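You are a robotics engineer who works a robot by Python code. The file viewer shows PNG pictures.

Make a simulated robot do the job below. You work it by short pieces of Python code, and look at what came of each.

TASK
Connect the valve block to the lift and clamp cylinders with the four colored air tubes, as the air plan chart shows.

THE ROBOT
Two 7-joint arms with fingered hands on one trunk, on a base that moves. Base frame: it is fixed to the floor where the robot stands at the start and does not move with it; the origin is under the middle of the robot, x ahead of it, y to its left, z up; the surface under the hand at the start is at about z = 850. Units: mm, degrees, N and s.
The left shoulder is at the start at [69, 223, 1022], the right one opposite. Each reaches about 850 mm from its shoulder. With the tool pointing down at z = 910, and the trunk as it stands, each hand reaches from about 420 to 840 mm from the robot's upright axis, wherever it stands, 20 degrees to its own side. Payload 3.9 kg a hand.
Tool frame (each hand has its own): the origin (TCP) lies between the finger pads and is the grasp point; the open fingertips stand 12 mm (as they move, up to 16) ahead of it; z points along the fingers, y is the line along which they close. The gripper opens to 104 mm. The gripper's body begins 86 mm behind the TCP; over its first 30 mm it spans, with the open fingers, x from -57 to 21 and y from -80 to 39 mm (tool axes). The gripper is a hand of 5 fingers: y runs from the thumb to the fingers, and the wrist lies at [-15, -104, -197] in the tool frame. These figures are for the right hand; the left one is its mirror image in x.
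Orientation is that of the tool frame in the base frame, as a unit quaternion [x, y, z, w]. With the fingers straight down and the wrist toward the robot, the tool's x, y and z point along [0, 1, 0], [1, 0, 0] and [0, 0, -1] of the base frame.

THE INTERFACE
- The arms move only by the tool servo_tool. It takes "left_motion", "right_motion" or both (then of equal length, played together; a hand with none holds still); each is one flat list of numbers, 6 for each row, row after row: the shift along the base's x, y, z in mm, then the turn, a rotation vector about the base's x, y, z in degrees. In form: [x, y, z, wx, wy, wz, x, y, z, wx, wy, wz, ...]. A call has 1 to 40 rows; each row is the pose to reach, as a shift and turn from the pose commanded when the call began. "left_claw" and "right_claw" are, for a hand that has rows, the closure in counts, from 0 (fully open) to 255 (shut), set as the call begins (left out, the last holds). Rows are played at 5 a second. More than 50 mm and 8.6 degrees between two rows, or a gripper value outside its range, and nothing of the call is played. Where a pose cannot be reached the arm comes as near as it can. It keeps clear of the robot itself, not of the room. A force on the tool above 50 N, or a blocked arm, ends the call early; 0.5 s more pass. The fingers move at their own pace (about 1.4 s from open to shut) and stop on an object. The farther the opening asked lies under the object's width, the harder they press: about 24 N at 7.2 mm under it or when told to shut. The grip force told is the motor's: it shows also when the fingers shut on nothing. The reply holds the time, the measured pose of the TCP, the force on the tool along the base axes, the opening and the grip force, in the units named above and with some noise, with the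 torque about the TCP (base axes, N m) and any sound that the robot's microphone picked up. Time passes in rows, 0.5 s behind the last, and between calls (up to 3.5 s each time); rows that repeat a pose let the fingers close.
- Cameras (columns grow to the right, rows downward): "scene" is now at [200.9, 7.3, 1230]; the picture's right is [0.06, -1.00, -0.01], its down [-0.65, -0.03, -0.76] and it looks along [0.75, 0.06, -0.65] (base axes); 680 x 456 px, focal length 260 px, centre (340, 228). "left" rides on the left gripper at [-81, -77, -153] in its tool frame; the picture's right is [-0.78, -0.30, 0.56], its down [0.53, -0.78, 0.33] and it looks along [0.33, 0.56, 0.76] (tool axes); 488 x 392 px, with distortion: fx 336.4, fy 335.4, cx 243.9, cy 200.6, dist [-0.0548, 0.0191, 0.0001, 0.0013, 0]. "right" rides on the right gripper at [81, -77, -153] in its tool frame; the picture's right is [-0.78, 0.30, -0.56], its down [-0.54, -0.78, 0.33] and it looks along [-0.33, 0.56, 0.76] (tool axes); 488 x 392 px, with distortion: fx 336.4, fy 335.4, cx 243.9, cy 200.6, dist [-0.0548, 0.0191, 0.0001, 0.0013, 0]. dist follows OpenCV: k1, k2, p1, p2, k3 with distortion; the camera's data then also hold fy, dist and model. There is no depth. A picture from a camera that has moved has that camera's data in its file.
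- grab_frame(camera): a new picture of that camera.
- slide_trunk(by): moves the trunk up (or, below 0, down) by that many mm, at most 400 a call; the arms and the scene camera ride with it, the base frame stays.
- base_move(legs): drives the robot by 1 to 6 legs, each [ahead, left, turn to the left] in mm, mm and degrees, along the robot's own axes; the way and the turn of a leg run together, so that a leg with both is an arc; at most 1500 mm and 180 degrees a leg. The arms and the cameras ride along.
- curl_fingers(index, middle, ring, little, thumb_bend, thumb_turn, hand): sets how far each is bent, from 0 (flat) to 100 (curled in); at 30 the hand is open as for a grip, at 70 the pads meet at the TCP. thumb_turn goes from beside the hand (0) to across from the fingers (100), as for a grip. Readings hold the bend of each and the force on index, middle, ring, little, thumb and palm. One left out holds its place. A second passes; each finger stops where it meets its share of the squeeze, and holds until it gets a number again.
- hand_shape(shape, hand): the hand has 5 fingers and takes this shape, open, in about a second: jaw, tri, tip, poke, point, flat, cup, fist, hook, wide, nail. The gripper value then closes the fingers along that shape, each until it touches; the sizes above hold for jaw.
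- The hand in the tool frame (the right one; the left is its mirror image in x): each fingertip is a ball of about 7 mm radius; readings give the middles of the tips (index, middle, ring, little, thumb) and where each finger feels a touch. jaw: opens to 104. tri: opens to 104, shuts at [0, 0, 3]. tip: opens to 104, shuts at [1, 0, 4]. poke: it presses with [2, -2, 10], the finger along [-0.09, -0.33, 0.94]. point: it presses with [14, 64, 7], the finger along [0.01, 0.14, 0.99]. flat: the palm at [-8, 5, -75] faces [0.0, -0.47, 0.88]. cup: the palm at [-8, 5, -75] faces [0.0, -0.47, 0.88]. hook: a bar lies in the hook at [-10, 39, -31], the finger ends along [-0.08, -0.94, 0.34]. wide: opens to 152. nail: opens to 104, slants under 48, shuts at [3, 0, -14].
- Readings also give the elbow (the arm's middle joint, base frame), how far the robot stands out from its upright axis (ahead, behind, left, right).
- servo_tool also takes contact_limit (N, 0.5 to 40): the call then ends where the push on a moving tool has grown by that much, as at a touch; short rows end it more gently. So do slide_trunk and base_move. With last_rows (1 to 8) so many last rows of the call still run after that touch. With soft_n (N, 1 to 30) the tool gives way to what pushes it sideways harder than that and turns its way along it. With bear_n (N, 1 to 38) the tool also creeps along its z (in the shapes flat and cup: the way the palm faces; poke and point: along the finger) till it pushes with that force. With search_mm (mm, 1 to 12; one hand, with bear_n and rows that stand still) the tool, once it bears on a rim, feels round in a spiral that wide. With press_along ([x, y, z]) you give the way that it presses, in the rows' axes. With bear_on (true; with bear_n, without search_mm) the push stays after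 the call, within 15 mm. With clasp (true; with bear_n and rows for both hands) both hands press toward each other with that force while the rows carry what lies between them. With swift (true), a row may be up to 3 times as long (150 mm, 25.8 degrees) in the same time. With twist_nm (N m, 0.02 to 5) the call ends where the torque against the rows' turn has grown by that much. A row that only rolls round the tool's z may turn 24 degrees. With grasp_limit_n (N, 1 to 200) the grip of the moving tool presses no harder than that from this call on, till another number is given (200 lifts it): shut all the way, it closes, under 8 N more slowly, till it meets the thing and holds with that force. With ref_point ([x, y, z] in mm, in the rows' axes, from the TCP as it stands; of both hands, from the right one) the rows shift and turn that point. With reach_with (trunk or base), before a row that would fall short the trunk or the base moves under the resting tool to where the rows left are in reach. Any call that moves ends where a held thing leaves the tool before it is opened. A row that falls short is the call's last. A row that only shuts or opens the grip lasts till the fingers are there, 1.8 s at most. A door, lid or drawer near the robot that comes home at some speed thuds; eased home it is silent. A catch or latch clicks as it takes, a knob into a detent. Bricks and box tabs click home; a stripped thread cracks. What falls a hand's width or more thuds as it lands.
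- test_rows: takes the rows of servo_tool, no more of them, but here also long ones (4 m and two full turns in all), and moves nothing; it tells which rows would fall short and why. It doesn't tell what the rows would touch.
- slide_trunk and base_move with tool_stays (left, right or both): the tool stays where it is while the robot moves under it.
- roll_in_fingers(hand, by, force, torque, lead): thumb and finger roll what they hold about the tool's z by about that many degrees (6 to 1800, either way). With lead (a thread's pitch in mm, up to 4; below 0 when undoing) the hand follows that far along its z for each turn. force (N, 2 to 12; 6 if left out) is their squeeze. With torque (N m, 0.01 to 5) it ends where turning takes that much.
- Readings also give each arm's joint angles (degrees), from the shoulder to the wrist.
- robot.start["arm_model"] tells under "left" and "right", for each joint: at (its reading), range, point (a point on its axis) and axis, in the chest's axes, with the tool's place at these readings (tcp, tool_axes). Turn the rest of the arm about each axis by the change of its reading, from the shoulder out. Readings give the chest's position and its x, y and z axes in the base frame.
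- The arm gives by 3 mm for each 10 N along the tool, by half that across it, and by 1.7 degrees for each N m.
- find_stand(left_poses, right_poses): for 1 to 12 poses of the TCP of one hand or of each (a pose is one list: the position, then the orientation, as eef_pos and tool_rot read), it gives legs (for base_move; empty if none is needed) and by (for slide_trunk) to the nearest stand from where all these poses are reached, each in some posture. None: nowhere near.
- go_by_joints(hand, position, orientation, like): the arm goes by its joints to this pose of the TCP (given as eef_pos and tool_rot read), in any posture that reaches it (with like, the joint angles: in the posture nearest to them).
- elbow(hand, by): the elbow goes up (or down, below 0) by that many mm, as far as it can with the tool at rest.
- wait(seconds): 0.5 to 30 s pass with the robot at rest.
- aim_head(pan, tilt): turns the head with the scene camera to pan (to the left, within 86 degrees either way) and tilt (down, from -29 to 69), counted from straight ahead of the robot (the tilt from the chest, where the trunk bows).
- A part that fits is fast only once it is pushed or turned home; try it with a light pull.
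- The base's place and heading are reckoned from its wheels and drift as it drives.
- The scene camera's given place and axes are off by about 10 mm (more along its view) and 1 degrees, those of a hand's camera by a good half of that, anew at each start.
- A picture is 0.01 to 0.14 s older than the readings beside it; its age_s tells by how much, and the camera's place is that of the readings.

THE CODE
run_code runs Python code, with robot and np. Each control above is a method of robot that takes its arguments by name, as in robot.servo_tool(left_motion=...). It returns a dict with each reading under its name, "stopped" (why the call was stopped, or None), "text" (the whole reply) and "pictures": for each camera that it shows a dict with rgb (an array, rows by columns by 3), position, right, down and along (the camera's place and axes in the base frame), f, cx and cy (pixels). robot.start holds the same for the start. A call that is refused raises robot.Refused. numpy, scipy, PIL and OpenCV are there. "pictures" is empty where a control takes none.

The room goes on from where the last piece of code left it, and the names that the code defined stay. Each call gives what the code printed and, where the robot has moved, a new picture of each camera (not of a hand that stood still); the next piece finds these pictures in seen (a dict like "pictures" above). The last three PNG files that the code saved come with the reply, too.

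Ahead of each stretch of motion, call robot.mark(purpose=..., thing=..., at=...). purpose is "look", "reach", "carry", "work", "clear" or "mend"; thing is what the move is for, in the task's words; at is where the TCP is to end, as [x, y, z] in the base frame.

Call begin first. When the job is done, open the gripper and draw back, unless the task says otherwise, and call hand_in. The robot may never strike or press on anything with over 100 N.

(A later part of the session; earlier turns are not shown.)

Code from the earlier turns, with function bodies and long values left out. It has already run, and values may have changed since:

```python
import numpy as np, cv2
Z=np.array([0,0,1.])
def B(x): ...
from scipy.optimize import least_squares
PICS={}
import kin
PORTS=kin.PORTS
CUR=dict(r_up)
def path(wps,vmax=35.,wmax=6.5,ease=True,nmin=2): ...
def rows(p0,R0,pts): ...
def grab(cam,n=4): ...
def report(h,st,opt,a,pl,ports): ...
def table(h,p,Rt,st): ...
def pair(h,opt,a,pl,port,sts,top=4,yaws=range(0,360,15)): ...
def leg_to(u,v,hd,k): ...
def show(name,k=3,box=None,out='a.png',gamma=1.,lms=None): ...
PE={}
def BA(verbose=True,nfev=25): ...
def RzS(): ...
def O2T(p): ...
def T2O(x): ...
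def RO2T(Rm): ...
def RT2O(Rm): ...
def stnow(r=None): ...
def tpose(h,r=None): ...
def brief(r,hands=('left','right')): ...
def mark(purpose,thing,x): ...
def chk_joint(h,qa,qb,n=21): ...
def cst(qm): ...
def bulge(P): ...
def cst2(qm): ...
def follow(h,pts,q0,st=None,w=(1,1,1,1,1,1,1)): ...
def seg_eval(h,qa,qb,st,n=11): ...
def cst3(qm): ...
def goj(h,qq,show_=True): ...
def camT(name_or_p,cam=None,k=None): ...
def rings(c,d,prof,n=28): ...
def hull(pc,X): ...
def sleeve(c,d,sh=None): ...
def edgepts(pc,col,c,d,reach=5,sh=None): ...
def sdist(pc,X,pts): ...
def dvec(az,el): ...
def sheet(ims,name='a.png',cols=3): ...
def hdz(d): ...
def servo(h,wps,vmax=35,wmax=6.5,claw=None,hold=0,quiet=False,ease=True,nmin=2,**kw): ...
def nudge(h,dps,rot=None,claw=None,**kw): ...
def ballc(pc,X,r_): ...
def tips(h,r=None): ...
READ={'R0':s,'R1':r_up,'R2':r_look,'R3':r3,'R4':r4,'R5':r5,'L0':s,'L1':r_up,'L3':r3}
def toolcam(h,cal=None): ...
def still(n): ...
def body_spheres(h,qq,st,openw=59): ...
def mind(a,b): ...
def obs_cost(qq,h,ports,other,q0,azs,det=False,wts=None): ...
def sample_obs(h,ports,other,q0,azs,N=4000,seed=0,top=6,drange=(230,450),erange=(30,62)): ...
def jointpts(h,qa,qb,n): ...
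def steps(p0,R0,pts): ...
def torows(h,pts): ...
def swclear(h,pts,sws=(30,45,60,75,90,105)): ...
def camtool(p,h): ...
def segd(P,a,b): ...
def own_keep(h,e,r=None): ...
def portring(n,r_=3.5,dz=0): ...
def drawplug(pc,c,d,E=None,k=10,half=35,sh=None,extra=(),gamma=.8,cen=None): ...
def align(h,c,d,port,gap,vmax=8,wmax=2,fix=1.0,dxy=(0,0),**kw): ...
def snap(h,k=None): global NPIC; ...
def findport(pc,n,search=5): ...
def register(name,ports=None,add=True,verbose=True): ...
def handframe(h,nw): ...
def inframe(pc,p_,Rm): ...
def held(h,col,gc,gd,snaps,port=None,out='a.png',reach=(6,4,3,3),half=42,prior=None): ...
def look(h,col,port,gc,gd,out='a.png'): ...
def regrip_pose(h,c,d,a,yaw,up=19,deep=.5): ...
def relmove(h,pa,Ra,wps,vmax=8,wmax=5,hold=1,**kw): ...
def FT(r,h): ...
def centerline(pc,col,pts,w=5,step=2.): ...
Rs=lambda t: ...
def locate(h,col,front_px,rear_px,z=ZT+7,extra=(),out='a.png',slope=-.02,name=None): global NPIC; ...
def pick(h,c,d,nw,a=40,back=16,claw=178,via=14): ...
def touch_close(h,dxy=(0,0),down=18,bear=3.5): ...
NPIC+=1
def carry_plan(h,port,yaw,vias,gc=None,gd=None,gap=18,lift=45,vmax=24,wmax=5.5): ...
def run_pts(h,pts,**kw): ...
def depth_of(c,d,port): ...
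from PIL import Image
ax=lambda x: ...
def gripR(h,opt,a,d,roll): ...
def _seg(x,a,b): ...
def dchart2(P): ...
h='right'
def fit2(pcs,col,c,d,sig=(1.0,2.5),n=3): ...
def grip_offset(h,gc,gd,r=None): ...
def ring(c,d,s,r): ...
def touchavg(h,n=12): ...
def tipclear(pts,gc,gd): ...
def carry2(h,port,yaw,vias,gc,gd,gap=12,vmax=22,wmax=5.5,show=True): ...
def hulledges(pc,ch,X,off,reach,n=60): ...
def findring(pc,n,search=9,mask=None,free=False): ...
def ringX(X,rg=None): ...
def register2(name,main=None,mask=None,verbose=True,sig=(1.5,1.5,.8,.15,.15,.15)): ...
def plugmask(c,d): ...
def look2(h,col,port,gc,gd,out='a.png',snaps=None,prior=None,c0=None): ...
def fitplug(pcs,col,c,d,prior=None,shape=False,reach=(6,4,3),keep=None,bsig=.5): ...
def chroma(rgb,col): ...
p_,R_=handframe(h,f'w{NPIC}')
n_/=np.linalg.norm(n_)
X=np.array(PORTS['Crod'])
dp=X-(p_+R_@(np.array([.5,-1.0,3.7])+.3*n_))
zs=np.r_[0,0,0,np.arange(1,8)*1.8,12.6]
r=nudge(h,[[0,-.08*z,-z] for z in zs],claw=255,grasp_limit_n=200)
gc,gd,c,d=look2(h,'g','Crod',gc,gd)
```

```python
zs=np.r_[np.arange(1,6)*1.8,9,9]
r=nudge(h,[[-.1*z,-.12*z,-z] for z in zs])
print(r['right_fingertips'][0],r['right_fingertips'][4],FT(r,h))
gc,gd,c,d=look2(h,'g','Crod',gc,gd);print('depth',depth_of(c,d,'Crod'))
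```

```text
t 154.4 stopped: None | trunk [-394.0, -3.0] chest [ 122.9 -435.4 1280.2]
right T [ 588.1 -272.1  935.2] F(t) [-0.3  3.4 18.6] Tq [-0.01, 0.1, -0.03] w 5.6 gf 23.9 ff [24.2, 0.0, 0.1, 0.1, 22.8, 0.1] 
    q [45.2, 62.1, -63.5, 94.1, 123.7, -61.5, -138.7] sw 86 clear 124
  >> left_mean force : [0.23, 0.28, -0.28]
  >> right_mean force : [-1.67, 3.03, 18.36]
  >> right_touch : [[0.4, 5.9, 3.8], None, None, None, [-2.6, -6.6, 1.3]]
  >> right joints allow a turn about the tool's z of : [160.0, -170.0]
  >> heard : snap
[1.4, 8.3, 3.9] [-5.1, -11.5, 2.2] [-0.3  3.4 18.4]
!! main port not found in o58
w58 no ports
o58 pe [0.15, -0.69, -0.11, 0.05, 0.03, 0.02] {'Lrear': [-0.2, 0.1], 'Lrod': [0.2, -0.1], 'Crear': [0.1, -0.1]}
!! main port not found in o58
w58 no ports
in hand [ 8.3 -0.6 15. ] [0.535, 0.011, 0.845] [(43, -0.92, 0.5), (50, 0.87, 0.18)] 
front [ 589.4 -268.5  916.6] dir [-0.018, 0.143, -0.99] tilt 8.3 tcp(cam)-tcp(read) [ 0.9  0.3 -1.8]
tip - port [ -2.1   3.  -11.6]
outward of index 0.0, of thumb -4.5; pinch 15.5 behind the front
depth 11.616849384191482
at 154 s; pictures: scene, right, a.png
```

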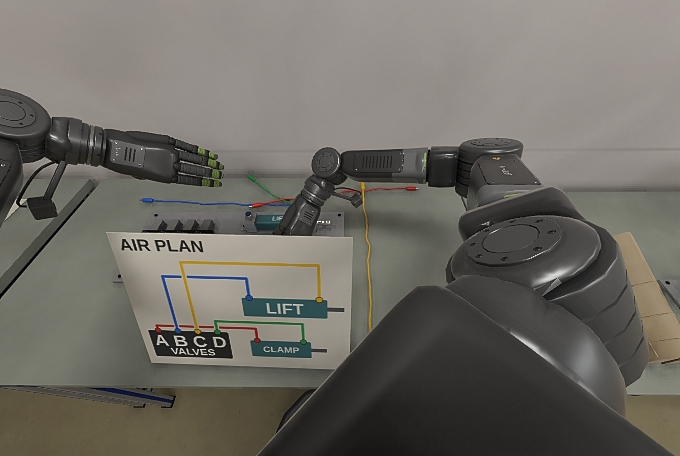

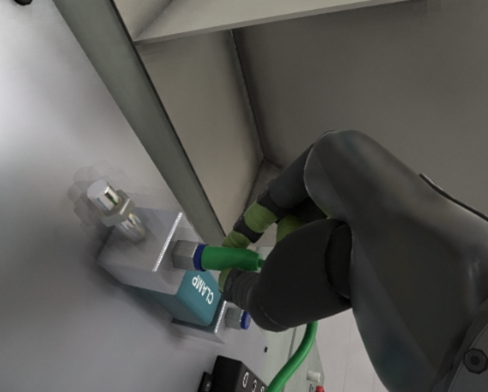

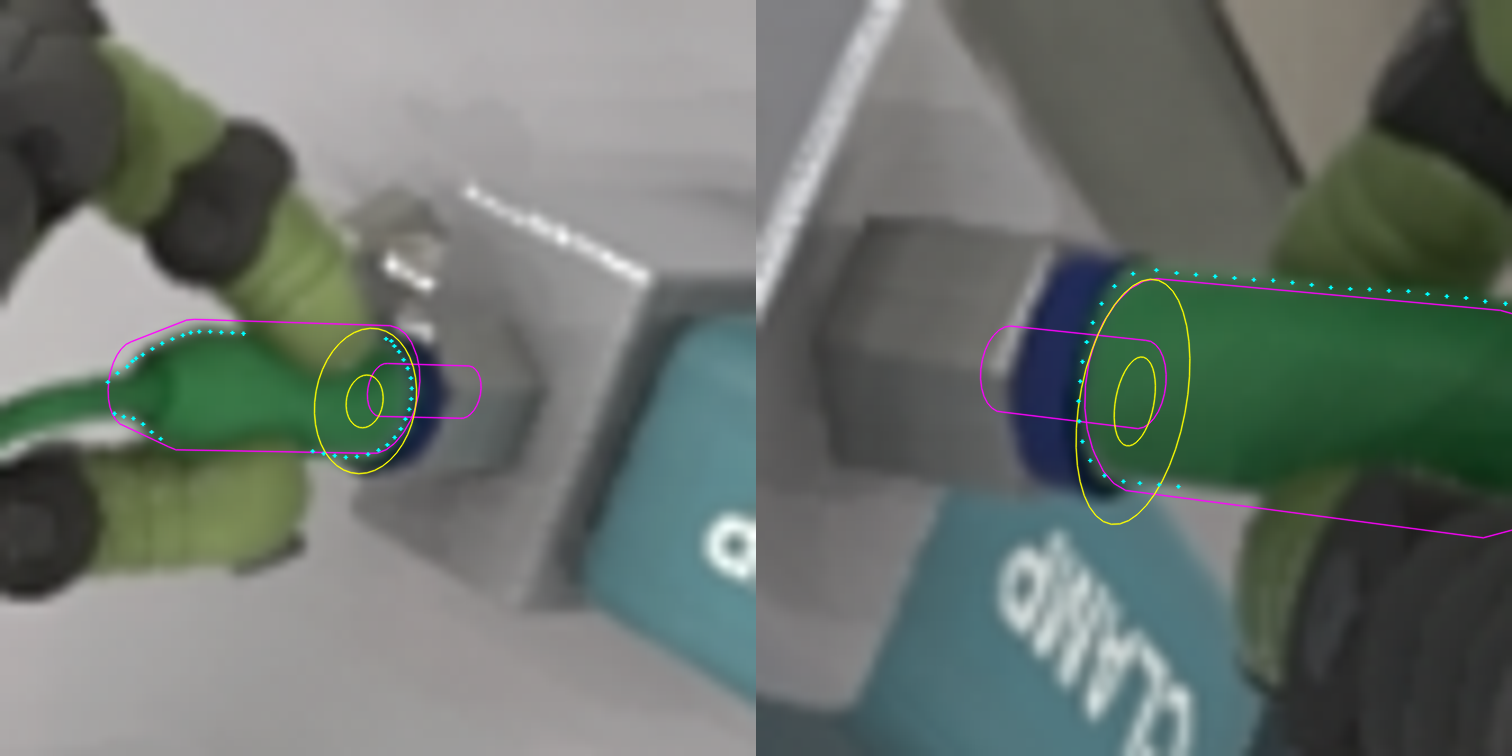

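```python
zs=np.r_[np.arange(1,5)*1.7,6.8,6.8]
r=nudge(h,[[0,.1*z,-z] for z in zs])
print(r['right_fingertips'][0],r['right_fingertips'][4],FT(r,h))
no,nw=snap(h)
def crops(names,port,out='a.png',half=40,k=9):
    ims=[]
    for n in names:
        pc=camT(n);ims.append(drawplug(pc,None,None,None,k=k,half=half,cen=np.array(PORTS[port])+[0,0,6]))
    sheet(ims,out)
crops([no,nw],'Crod')
```

```text
t 155.7 stopped: None | trunk [-394.0, -3.0] chest [ 122.6 -435.4 1280.2]
right T [ 588.3 -269.3  927.7] F(t) [-1.7  4.  18.8] Tq [-0.06, 0.14, -0.04] w 5.7 gf 24.1 ff [21.9, 0.1, 0.0, 0.0, 21.3, 0.1] 
    q [44.8, 61.3, -63.6, 93.2, 123.3, -61.4, -139.2] sw 86 clear 122
  >> left_mean force : [0.02, -0.47, 0.21]
  >> right_mean force : [-2.93, 3.12, 18.56]
  >> right_touch : [[1.6, 4.6, 2.4], None, None, None, [-6.7, -6.4, -2.3]]
  >> right joints allow a turn about the tool's z of : [160.0, -170.0]
[1.2, 8.1, 4.7] [-8.6, -10.1, 1.5] [-1.4  4.  18.6]
at 156 s; pictures: scene, right, a.png
```

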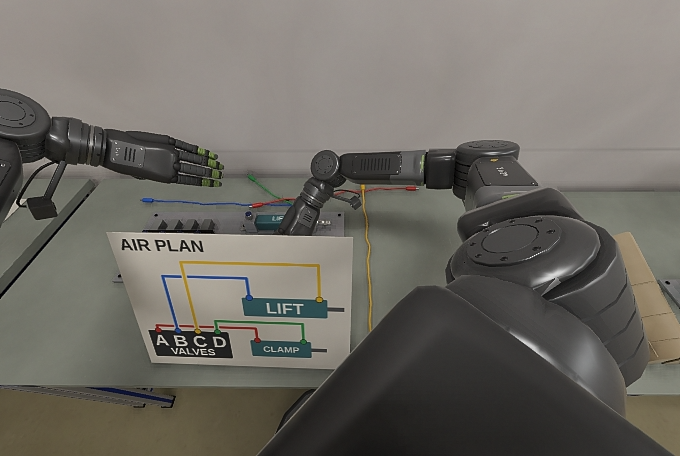

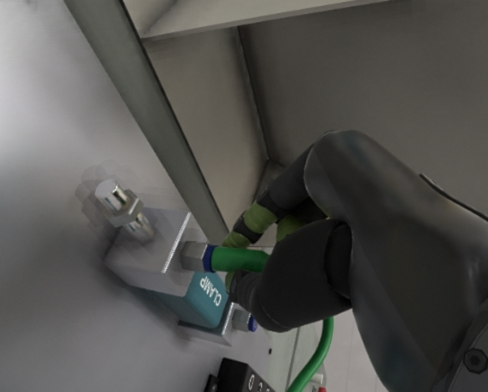

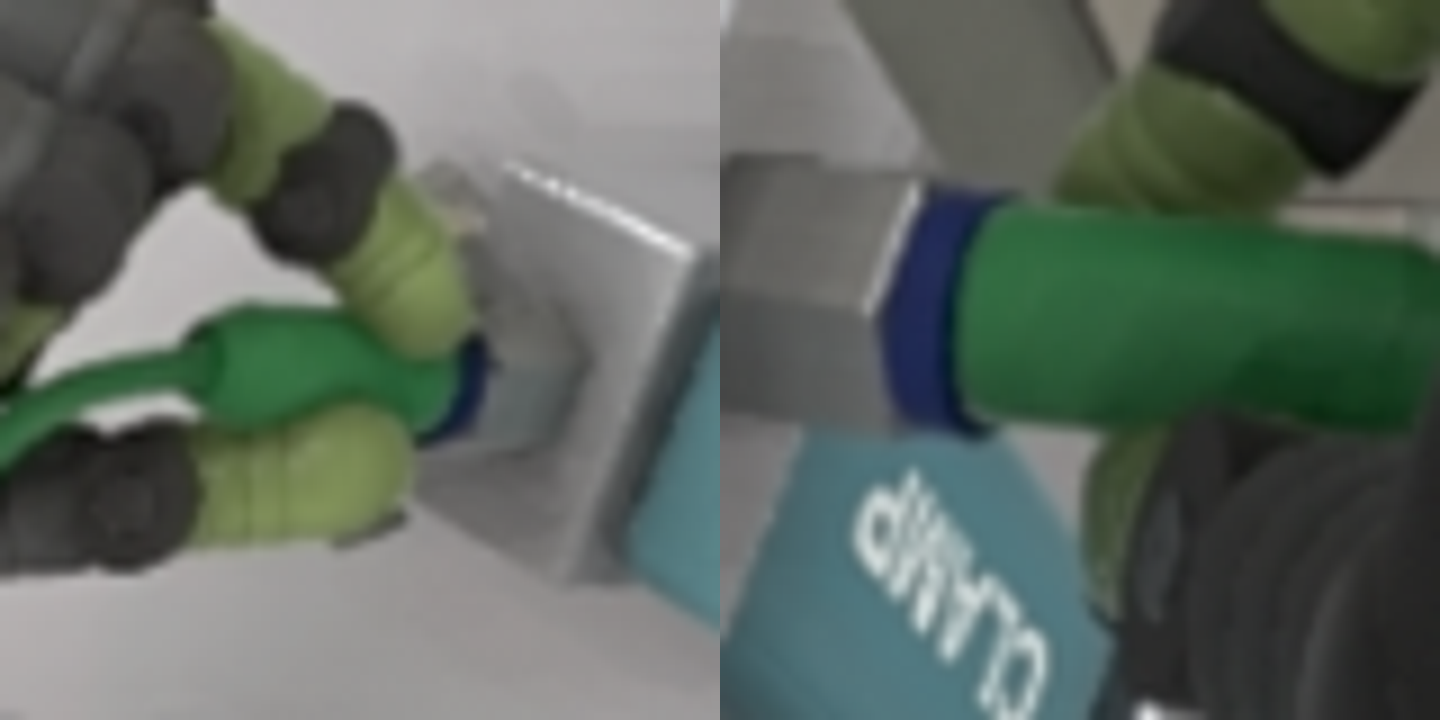

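```python
mark('work','light check pull on the green plug',[588.5,-270,938])
zs=np.r_[np.arange(1,7)*2.4,14.4,14.4]
r=nudge(h,[[.06*z,.05*z,z] for z in zs],grasp_limit_n=15)
print(r['right_fingertips'][0],r['right_fingertips'][4],FT(r,h))
no,nw=snap(h);crops([no,nw],'Crod')
```

```text
t 157.4 stopped: None | trunk [-394.0, -3.0] chest [ 123.4 -433.7 1279. ]
right T [ 589.  -271.2  932. ] F(t) [-1.7  6.8 -0.4] Tq [-0.04, 0.08, 0.05] w 4.8 gf 15.3 ff [13.6, 0.0, 0.1, 0.1, 13.6, 0.1] 
    q [45.2, 61.8, -63.5, 94.2, 122.6, -61.9, -137.7] sw 86 clear 122
  >> left_mean force : [0.22, 0.07, -0.09]
  >> right_mean force : [-4.31, 5.74, -0.06]
  >> right_touch : [[1.0, 5.4, 4.7], None, None, None, [-3.6, -7.7, -0.6]]
  >> right joints allow a turn about the tool's z of : [160.0, -170.0]
[1.9, 9.1, 4.5] [-6.5, -11.4, 1.9] [-1.6  7.  -0.1]
at 157 s; pictures: scene, right, a.png
```

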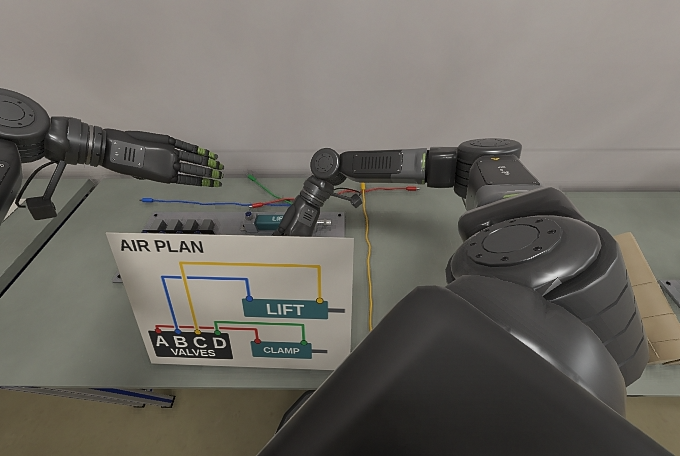

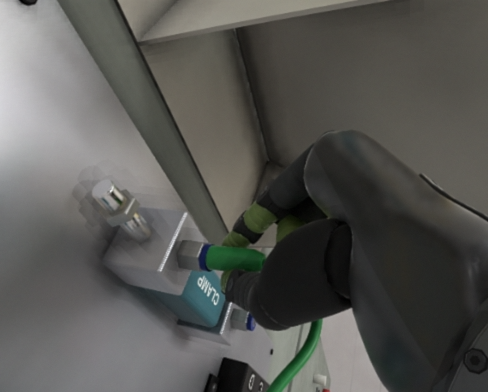

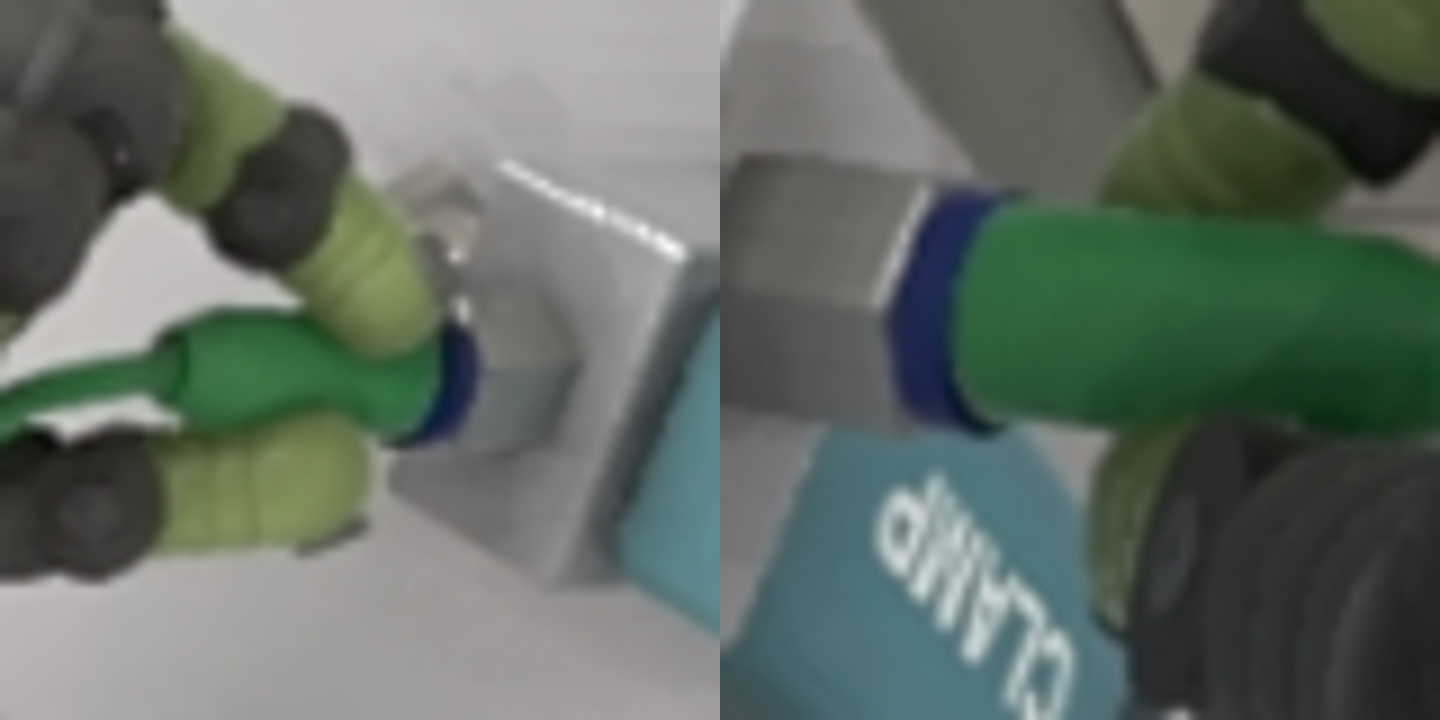

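```python
dp=np.array([0,-2.5,6.])
r=nudge(h,[[0,0,0],dp*.3,dp*.7,dp,dp],claw=203)
print(r['right_fingertips'][0],r['right_fingertips'][4])
no,nw=snap(h);P_=np.array(PORTS['Crod'])
gc,gd,c,d=look2(h,'g','Crod',(P_-handframe(h,nw)[0])@handframe(h,nw)[1],-Z@handframe(h,nw)[1],snaps=(no,nw),c0=(P_,-Z));print('depth',depth_of(c,d,'Crod'),'pinch pt',gc-18*gd)
```

```text
t 160.7 stopped: None | trunk [-394.0, -3.0] chest [ 123.3 -434.5 1278.5]
right T [ 589.  -275.9  938.2] F(t) [-0.9 -0.8 -0.1] Tq [0.01, 0.05, -0.02] w 21.3 gf 0.1 ff [0.0, 0.0, 0.1, 0.1, 0.0, 0.0] 
    q [45.4, 62.7, -62.9, 95.0, 122.9, -62.4, -137.1] sw 86 clear 124
  >> right joints allow a turn about the tool's z of : [150.0, -170.0]
[0.9, 18.5, 4.3] [-0.1, -19.4, 3.4]
!! main port not found in o61
w61 no ports
o61 pe [1.05, -0.79, -0.26, 0.04, 0.09, -0.01] {'Lrear': [-0.0, 0.1], 'Lrod': [0.1, -0.0], 'Crear': [0.1, -0.1]}
!! main port not found in o61
w61 no ports
in hand [ 8.  -2.4 20.9] [0.641, -0.03, 0.767] [(67, -0.58, 0.12), (14, 0.2, 0.89)] 
front [ 591.1 -269.7  916.5] dir [0.022, -0.004, -1.0] tilt 1.3 tcp(cam)-tcp(read) [-0.2 -1.  -0.5]
tip - port [ -0.    0.2 -11.8]
outward of index 5.2, of thumb 5.0; pinch 18.0 behind the front
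depth 11.767491922751674 pinch pt [-3.6 -1.8  7.1]
at 161 s; pictures: scene, right, left, a.png
```

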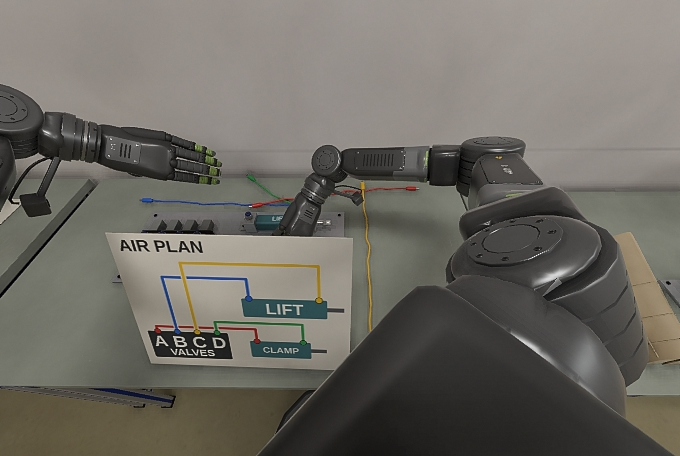

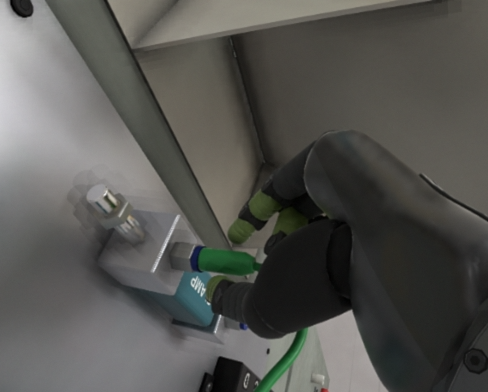

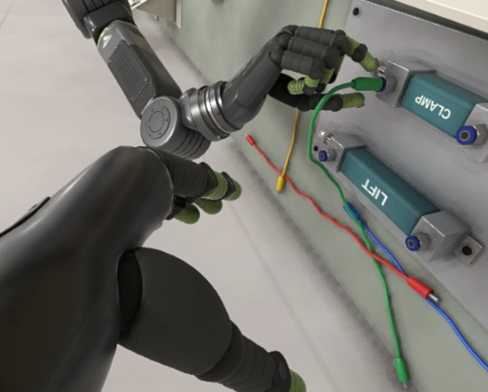

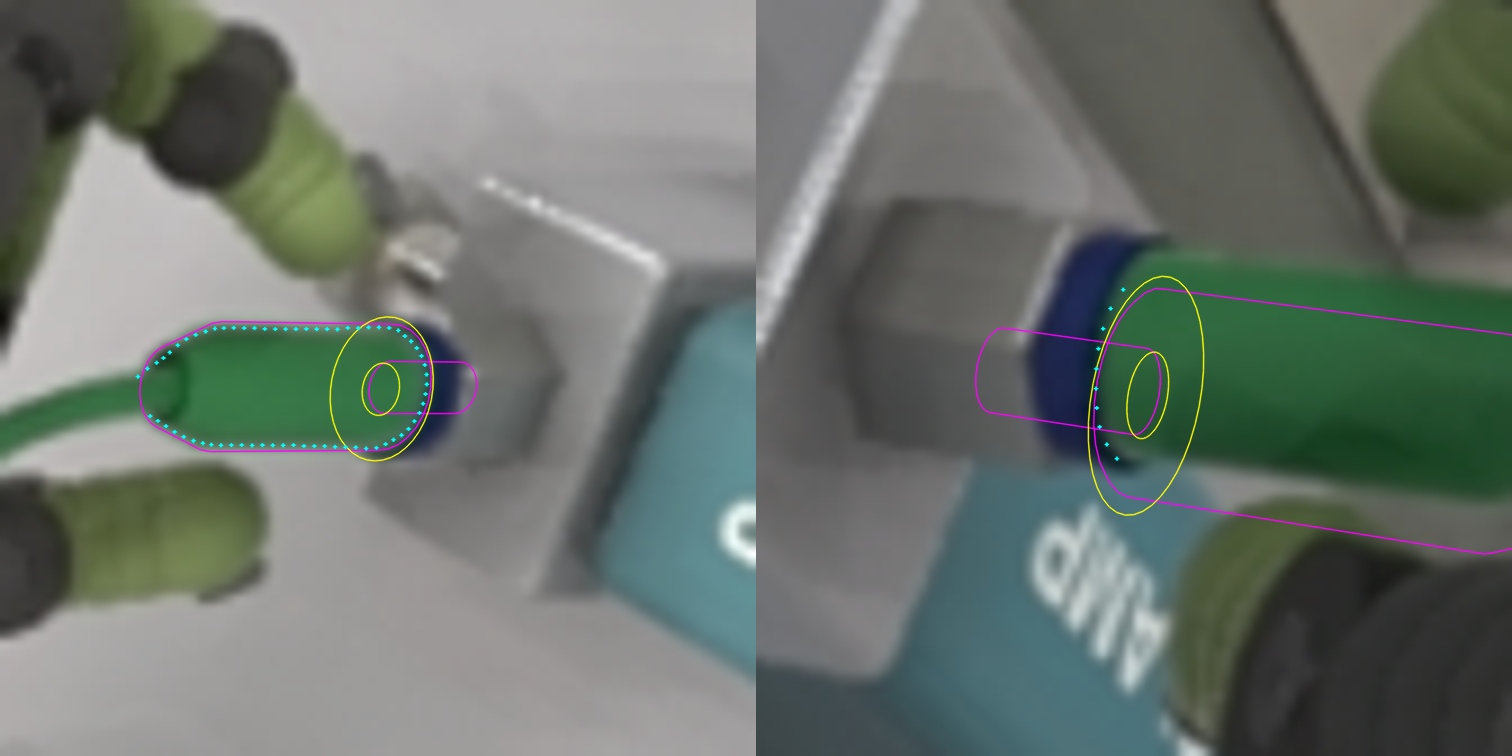

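```python
ZHOME=-.7
def regplug(name,port,col,h=None,z=ZHOME,reach=(10,6,3,3),sig=(2.5,2.5,.8,.15,.15,.15)):
    cam,k,p=PICS[name];c_=np.array(PORTS[port])+[0,0,z];X=sleeve(c_,-Z);e=np.zeros(7);PE[name]=np.zeros(6)
    def cT(e):
        PE[name]=e[:6].copy();return camT(name)
    for rc in reach:
        E=edgepts(cT(e),col,c_,-Z,rc)
        if h: E=E[own_keep(h,E,READ[name])]
        e=least_squares(lambda e:np.r_[(sdist(cT(e),X,E)-e[6])/.5,e[:6]/np.array(sig),(e[6]+.4)/.2],e,loss='soft_l1').x
    pc=cT(e);print(name,'pe',e.round(2).tolist(),len(E),round(np.median(abs(sdist(pc,X,E)-e[6])),2));return drawplug(pc,c_,-Z,E,k=9,half=42)
def seated(h,port,col,nw,z=ZHOME):
    im=regplug(nw,port,col,h,z);p_,R_=handframe(h,nw);gc,gd=(np.array(PORTS[port])+[0,0,z]-p_)@R_,-Z@R_
    print('in hand',gc,gd.round(3).tolist(),'pinch pt',gc-17*gd);grip_offset(h,gc,gd,READ[nw]);return gc,gd,im
gc,gd,im=seated(h,'Crod','g',nw);sheet([im],'a.png')
```

```text
w61 pe [0.41, 3.69, 0.01, 0.03, 0.04, 1.11, -0.34] 56 0.14
in hand [ 9.6 -0.2 19.6] [0.63, -0.023, 0.776] pinch pt [-1.1  0.2  6.4]
outward of index 2.8, of thumb 2.6; pinch 18.0 behind the front
at 161 s; pictures: a.png
```

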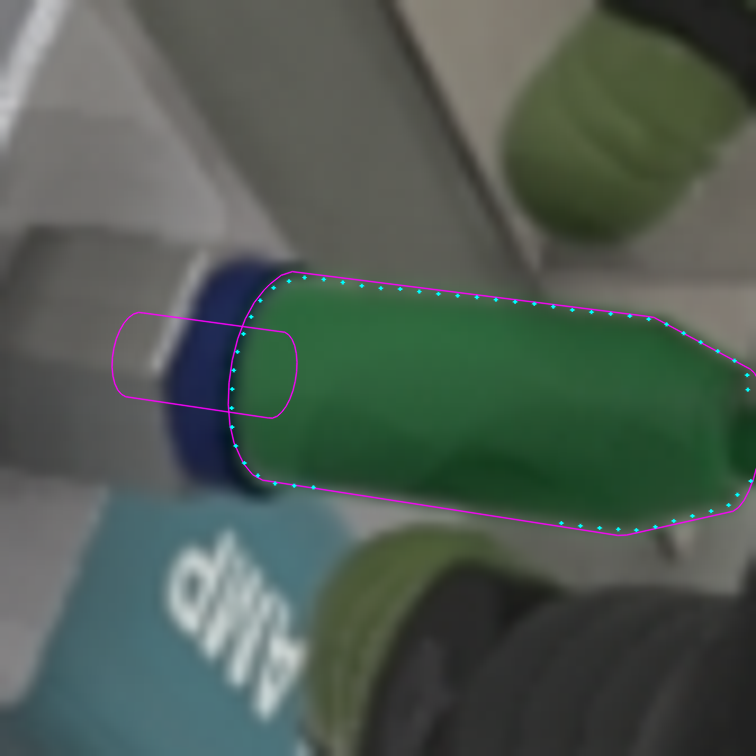

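```python
r=nudge(h,[[-.3,1.6,0],[-.3,1.6,0]])
zs=np.r_[0,0,0,1.5,3,4.5,6,6,6]
r=nudge(h,[[0,0,z] for z in zs],claw=255,grasp_limit_n=15)
print(r['right_fingertips'][0],r['right_fingertips'][4],FT(r,h))
no,nw=snap(h);crops([no,nw],'Crod')
```

```text
t 161.2 stopped: None | trunk [-394.0, -3.0] chest [ 123.4 -434.6 1278.5]
right T [ 589.  -275.   937.5] F(t) [ 0.7 -0.1  0.4] Tq [-0.03, -0.01, -0.01] w 21.2 gf 0.1 ff [0.0, 0.0, 0.1, 0.0, 0.0, 0.0] 
    q [45.4, 62.5, -62.9, 95.0, 122.8, -62.4, -137.0] sw 86 clear 124
  >> right joints allow a turn about the tool's z of : [150.0, -170.0]
t 163.8 stopped: None | trunk [-394.0, -3.0] chest [ 124.9 -435.6 1280. ]
right T [ 588.6 -278.2  939.7] F(t) [ 0.  -6.  -5.9] Tq [-0.09, -0.01, -0.02] w 6.1 gf 15.0 ff [11.3, 0.0, 0.1, 0.0, 11.2, 0.0] 
    q [45.7, 62.9, -62.9, 95.4, 122.6, -62.9, -136.2] sw 86 clear 126
  >> left_mean force : [-0.07, -0.19, -0.13]
  >> right_mean force : [2.64, -5.7, -5.51]
  >> right_touch : [[-1.2, 2.4, 6.9], None, None, None, [-1.3, -6.5, 8.4]]
  >> right joints allow a turn about the tool's z of : [150.0, -170.0]
[2.2, 4.9, 2.2] [4.3, -7.1, 2.1] [ 0.1 -6.3 -5.5]
at 164 s; pictures: scene, right, a.png
```

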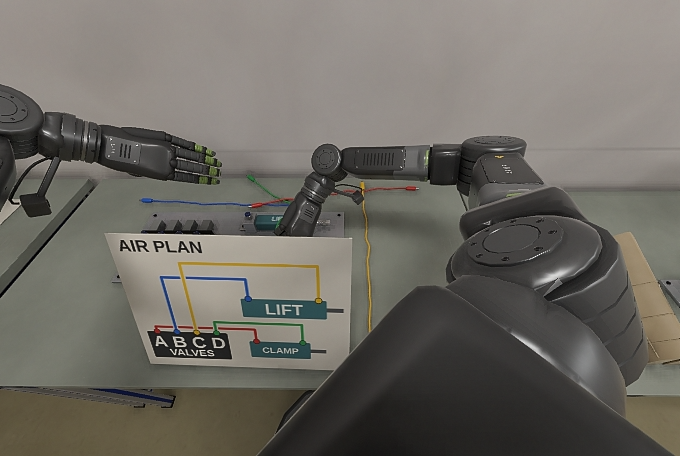

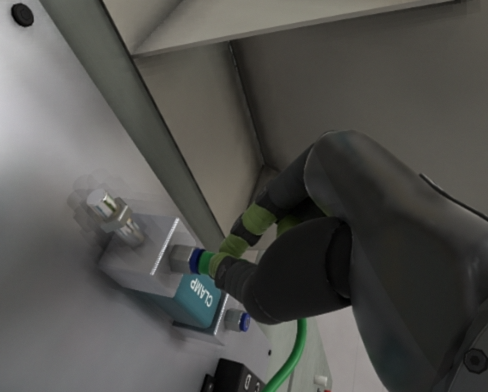

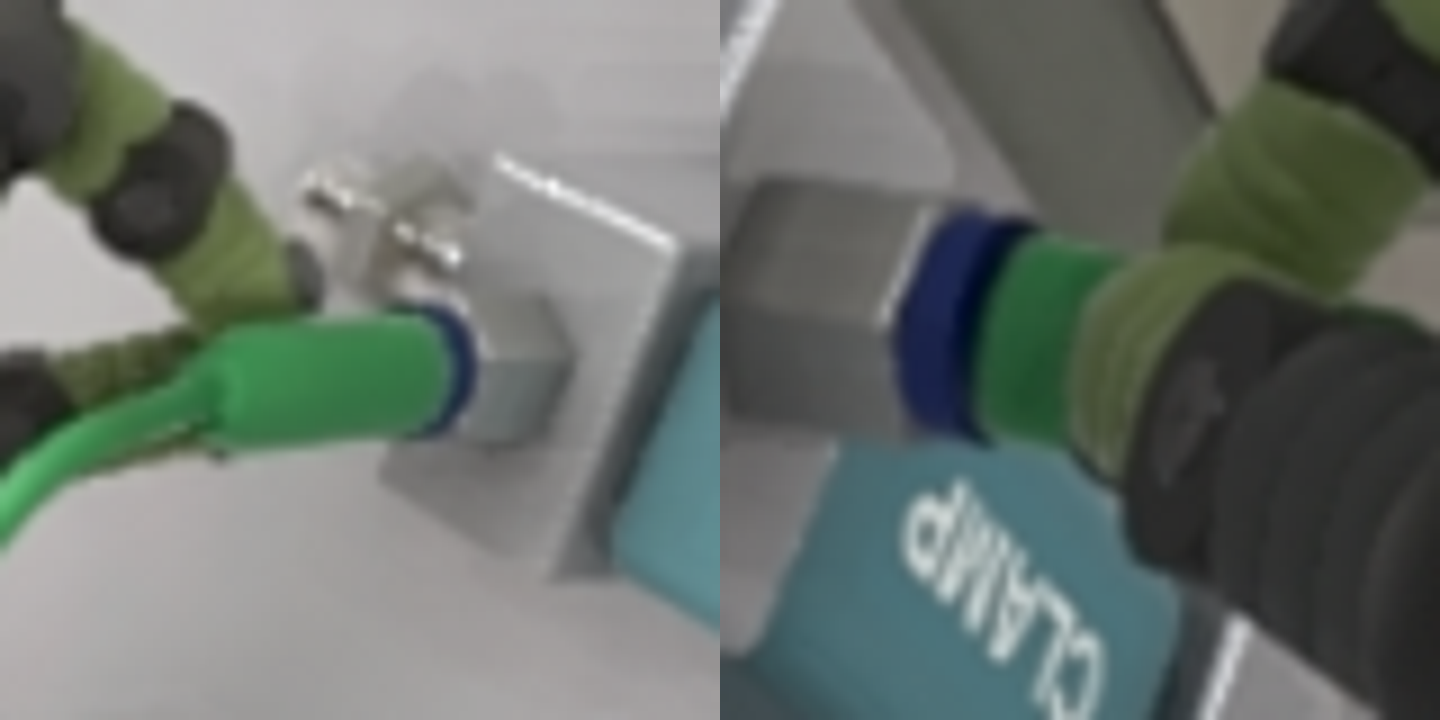

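```python
st=stnow();P_=np.array(PORTS['Crod'])
p0,R0=tpose(h)
for a in (75,82,90):
    for yaw in (75,90,105):
        Ri=kin.insR(h,kin.plugdir(h,'a',min(a,89.5)),yaw);pi=P_+[0,0,20]-Ri@np.array([-1,0,3.5])
        f=follow(h,path([(p0,R0),(pi,Ri)],10,5),CUR[h+'_joint angles']);print(a,yaw,f[-1],f[:,8:].min(0))
sp=body_spheres('left',CUR['left_joint angles'],st)
Ri=kin.insR(h,kin.plugdir(h,'a',82),90);pi=P_+[0,0,20]-Ri@np.array([-1,0,3.5]);f=follow(h,path([(p0,R0),(pi,Ri)],10,5),CUR[h+'_joint angles'])
print('gap to the left hand',mind(body_spheres(h,f[-1,:7],st),sp),mind(body_spheres(h,CUR[h+'_joint angles'],st),sp),tpose('left')[0],CUR['left_joint angles'])
```

```text
75 75 [ 57.3  56.4 -70.3  93.6 110.  -69.  -98.8  83.3 117.   86.1  47.6] [117.   66.1  46. ]
75 90 [  59.8   51.7  -71.2   87.   111.6  -80.1 -112.    81.8  118.2   80.6   47.6] [118.2  66.2  46. ]
75 105 [  62.8   46.9  -73.4   81.   111.4  -90.  -124.3   81.3  103.3   79.3   47.6] [103.3  66.1  46. ]
82 75 [ 60.1  52.5 -71.8  89.2 109.6 -75.4 -94.3  82.3 117.5  91.2  47.4] [117.5  66.1  46.1]
82 90 [  62.9   48.   -73.8   83.4  110.5  -85.  -107.1   81.8  107.2   84.4   47.4] [107.2  66.1  46. ]
82 105 [  65.1   43.4  -75.5   78.6  109.2  -94.1 -119.1   81.3   93.2   81.3   47.4] [93.2 66.  46. ]
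90 75 [ 63.3  48.3 -74.5  83.7 110.2 -81.5 -90.6  82.3 108.4  95.1  46.6] [108.4  66.1  46.1]
90 90 [  65.4   43.7  -76.1   78.8  109.6  -90.5 -102.7   81.8   94.7   88.8   46.6] [94.7 66.1 46.1]
90 105 [  67.    39.4  -77.3   75.1  107.1  -98.6 -114.2   81.3   80.1   83.7   46.6] [80.1 65.9 46. ]
gap to the left hand 69.08080398641265 135.9435938284733 [ 627.9 -113.1 1131.2] [78.6, -0.5, -57.7, 48.3, 103.4, -78.7, -120.0]
at 164 s; pictures: none, as the robot has not moved
```

```python
mark('reach','green plug, three-finger grip for pressing and checking',P_+[0,0,24])
r=robot.hand_shape(shape='tri',hand='right');brief(r,[h]);print(r['right_fingertips'])
no,nw=snap(h);register2(no);crops([no,nw],'Crod')
Image.fromarray(camT(no)['rgb'].astype(np.uint8)).crop((200,0,488,200)).resize((1152,800),Image.LANCZOS).save('b.png')
g1,g2,sh,E_,inf=fitplug([camT(no)],'g',P_,-Z,prior=lambda c,d:[(c[0]-P_[0])/.3,(c[1]-P_[1])/.1]);print(g1,g2,inf)
```

```text
t 164.7 stopped: None | trunk [-394.0, -3.0] chest [ 123.4 -435.7 1280.3]
right T [ 589.2 -273.9  943.3] F(t) [-0.2 -0.1 -0.1] Tq [0.02, -0.02, 0.03] w 98.4 gf 0.0 ff [0.1, 0.0, 0.0, 0.0, 0.1, 0.0] 
    q [45.8, 62.8, -62.6, 95.5, 122.9, -62.8, -136.4] sw 86 clear 125
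[[7.8, 55.1, 3.8], [-10.2, 54.6, 5.5], [-24.8, -7.3, -57.4], [-35.3, -7.9, -64.8], [-0.3, -57.0, 3.1]]
o63 pe [0.86, -0.55, -0.8, 0.01, 0.06, -0.01] {'Lrear': [-0.1, 0.3], 'Lrod': [-0.2, 0.0], 'Crear': [0.3, -0.3]}
[ 591.6 -269.9  916.2] [ 0.  -0.1 -1. ] [(67, -0.45, 0.08)]
at 165 s; pictures: scene, right, a.png, b.png
```

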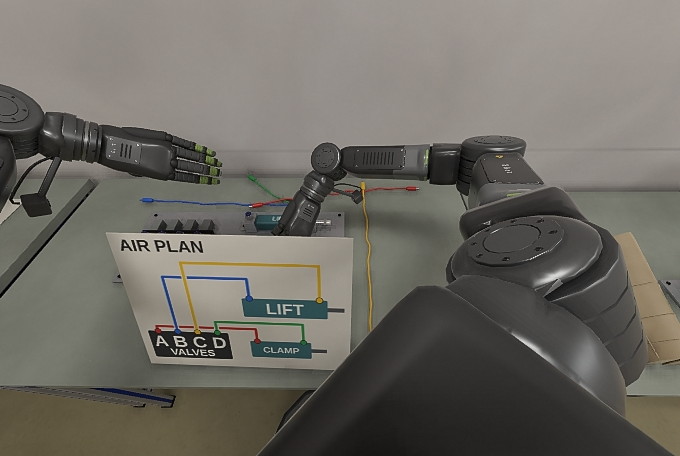

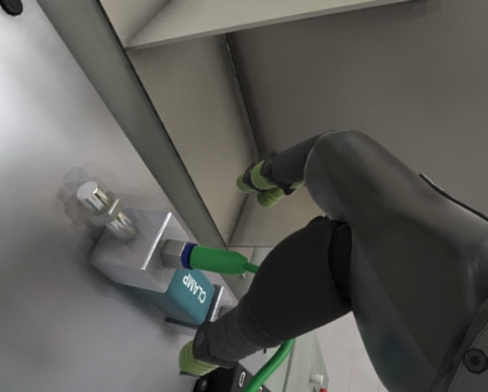

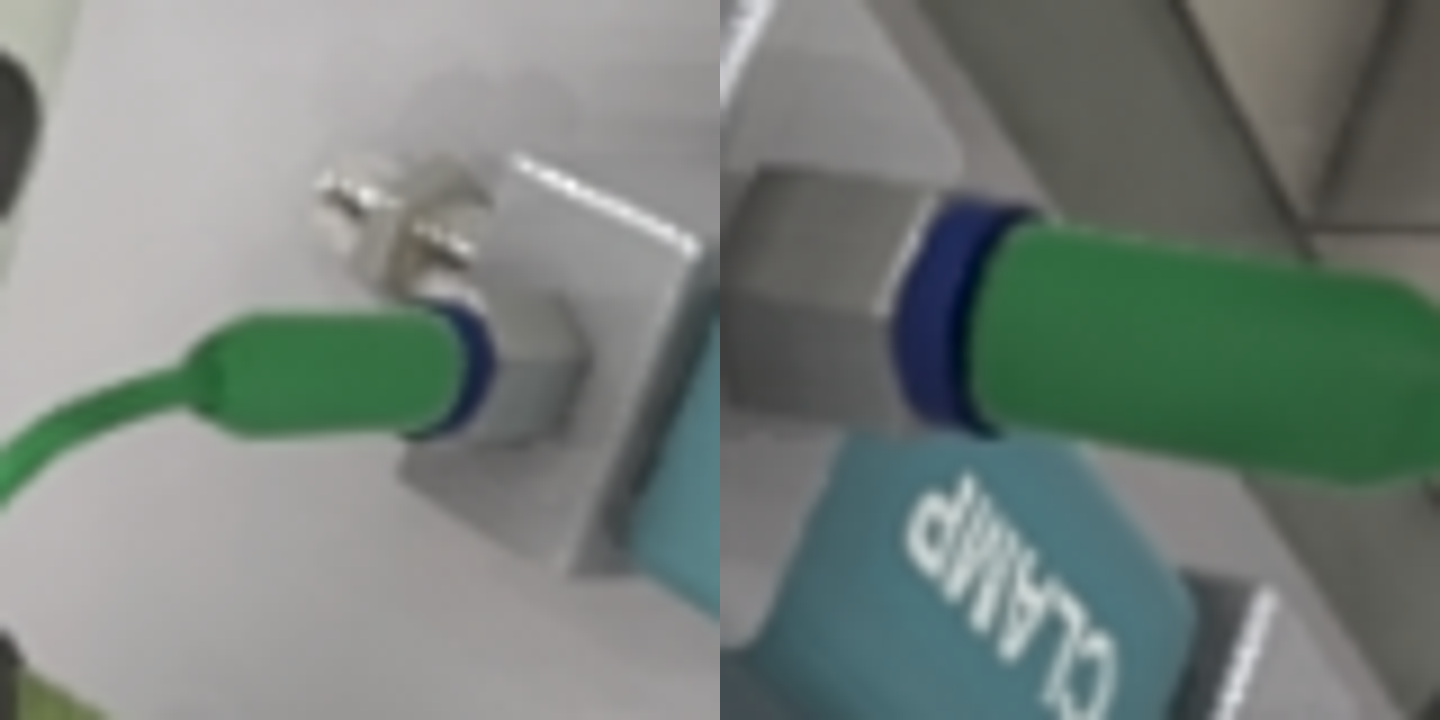

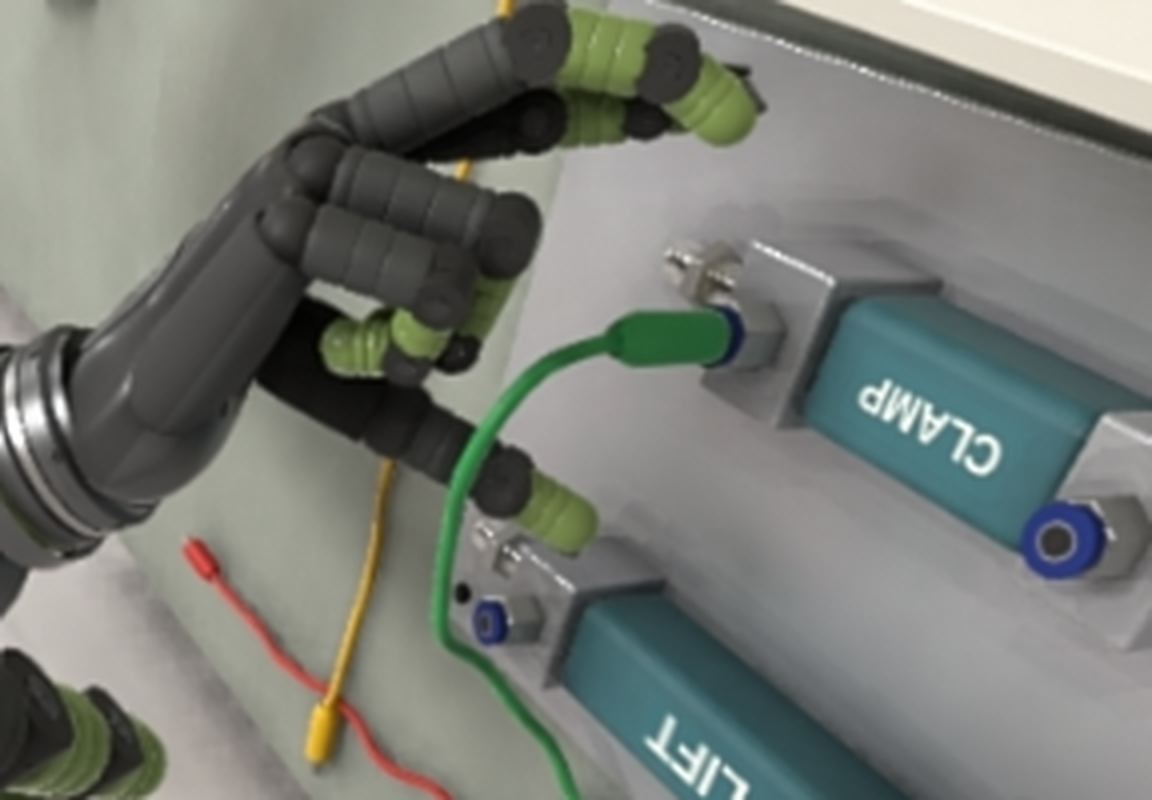

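```python
TRIP=np.array([-1.0,1.0,4.0])
def tri_pose(h,port,zfront,a,yaw,opt,up=19):
    Ri=kin.insR(h,kin.plugdir(h,opt,a),yaw);X=np.array(PORTS[port])+[0,0,zfront+up];return X-Ri@(TRIP*[-kin.SG[h],1,1]),Ri
gc,gd,im=seated(h,'Crod','g',nw,z=-.4)
p_,R_=handframe(h,nw);pi,Ri=tri_pose(h,'Crod',-.4,80,88,'a')
r=relmove(h,p_,R_,[(pi,Ri)],vmax=8,wmax=5,hold=1,claw=185);print(r['right_fingertips'])
no,nw=snap(h);register2(no);gc,gd,im=seated(h,'Crod','g',nw,z=-.4)
def grooveoff(h,gc,gd,r=None):
    f=np.array((r or CUR)[h+'_fingertips']);m=(f[0]+f[1])/2;X=gc+gd*((m-gc)@gd);print('axis - groove',(X-m).round(1),'axis - thumb',(gc+gd*((f[4]-gc)@gd)-f[4]).round(1),'s %.1f'%((gc-m)@gd),'axis at',X.round(1))
grooveoff(h,gc,gd)
sheet([drawplug(camT(no),P_,-Z,None,k=7,half=54),im],'a.png')
```

```text
w63 pe [-0.42, 1.69, 0.02, -0.05, -0.03, -0.11, -0.3] 66 0.09
in hand [14.  -0.9 22.2] [0.638, -0.006, 0.77] pinch pt [ 3.1 -0.8  9.1]
outward of index 7.0, of thumb 1.2; pinch 21.0 behind the front
t 166.7 stopped: None | trunk [-394.0, -3.0] chest [ 123.4 -435.7 1280.3]
right T [ 589.9 -273.9  940.3] F(t) [0.2 0.4 0.5] Tq [0.0, 0.01, -0.01] w 29.1 gf 0.0 ff [0.0, 0.0, 0.0, 0.0, 0.0, 0.0] 
    q [60.9, 50.3, -71.7, 86.5, 110.2, -82.8, -106.1] sw 81 clear 114
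  >> right joints allow a turn about the tool's z of : [80.0, -40.0]
[[9.7, 21.3, 3.9], [-9.2, 21.6, 4.1], [-24.9, -6.7, -56.2], [-36.2, -8.3, -60.0], [0.1, -22.4, 2.9]]
o64 pe [0.3, 0.13, 0.09, 0.0, 0.04, 0.03] {'Lrear': [-0.1, -0.0], 'Lrod': [0.3, 0.0], 'Crear': [-0.0, 0.0]}
w64 pe [-0.08, 1.89, 1.2, -0.08, 0.1, -0.12, -0.24] 60 0.21
in hand [ 1.4  0.8 22.2] [0.172, 0.004, 0.985] pinch pt [-1.5  0.7  5.4]
outward of index 11.3, of thumb 2.0; pinch 17.9 behind the front
axis - groove [ -2.  -20.7   0.4] axis - thumb [-2.  23.1  0.3] s 18.0 axis at [-1.7  0.7  4.4]
at 167 s; pictures: scene, right, a.png
```

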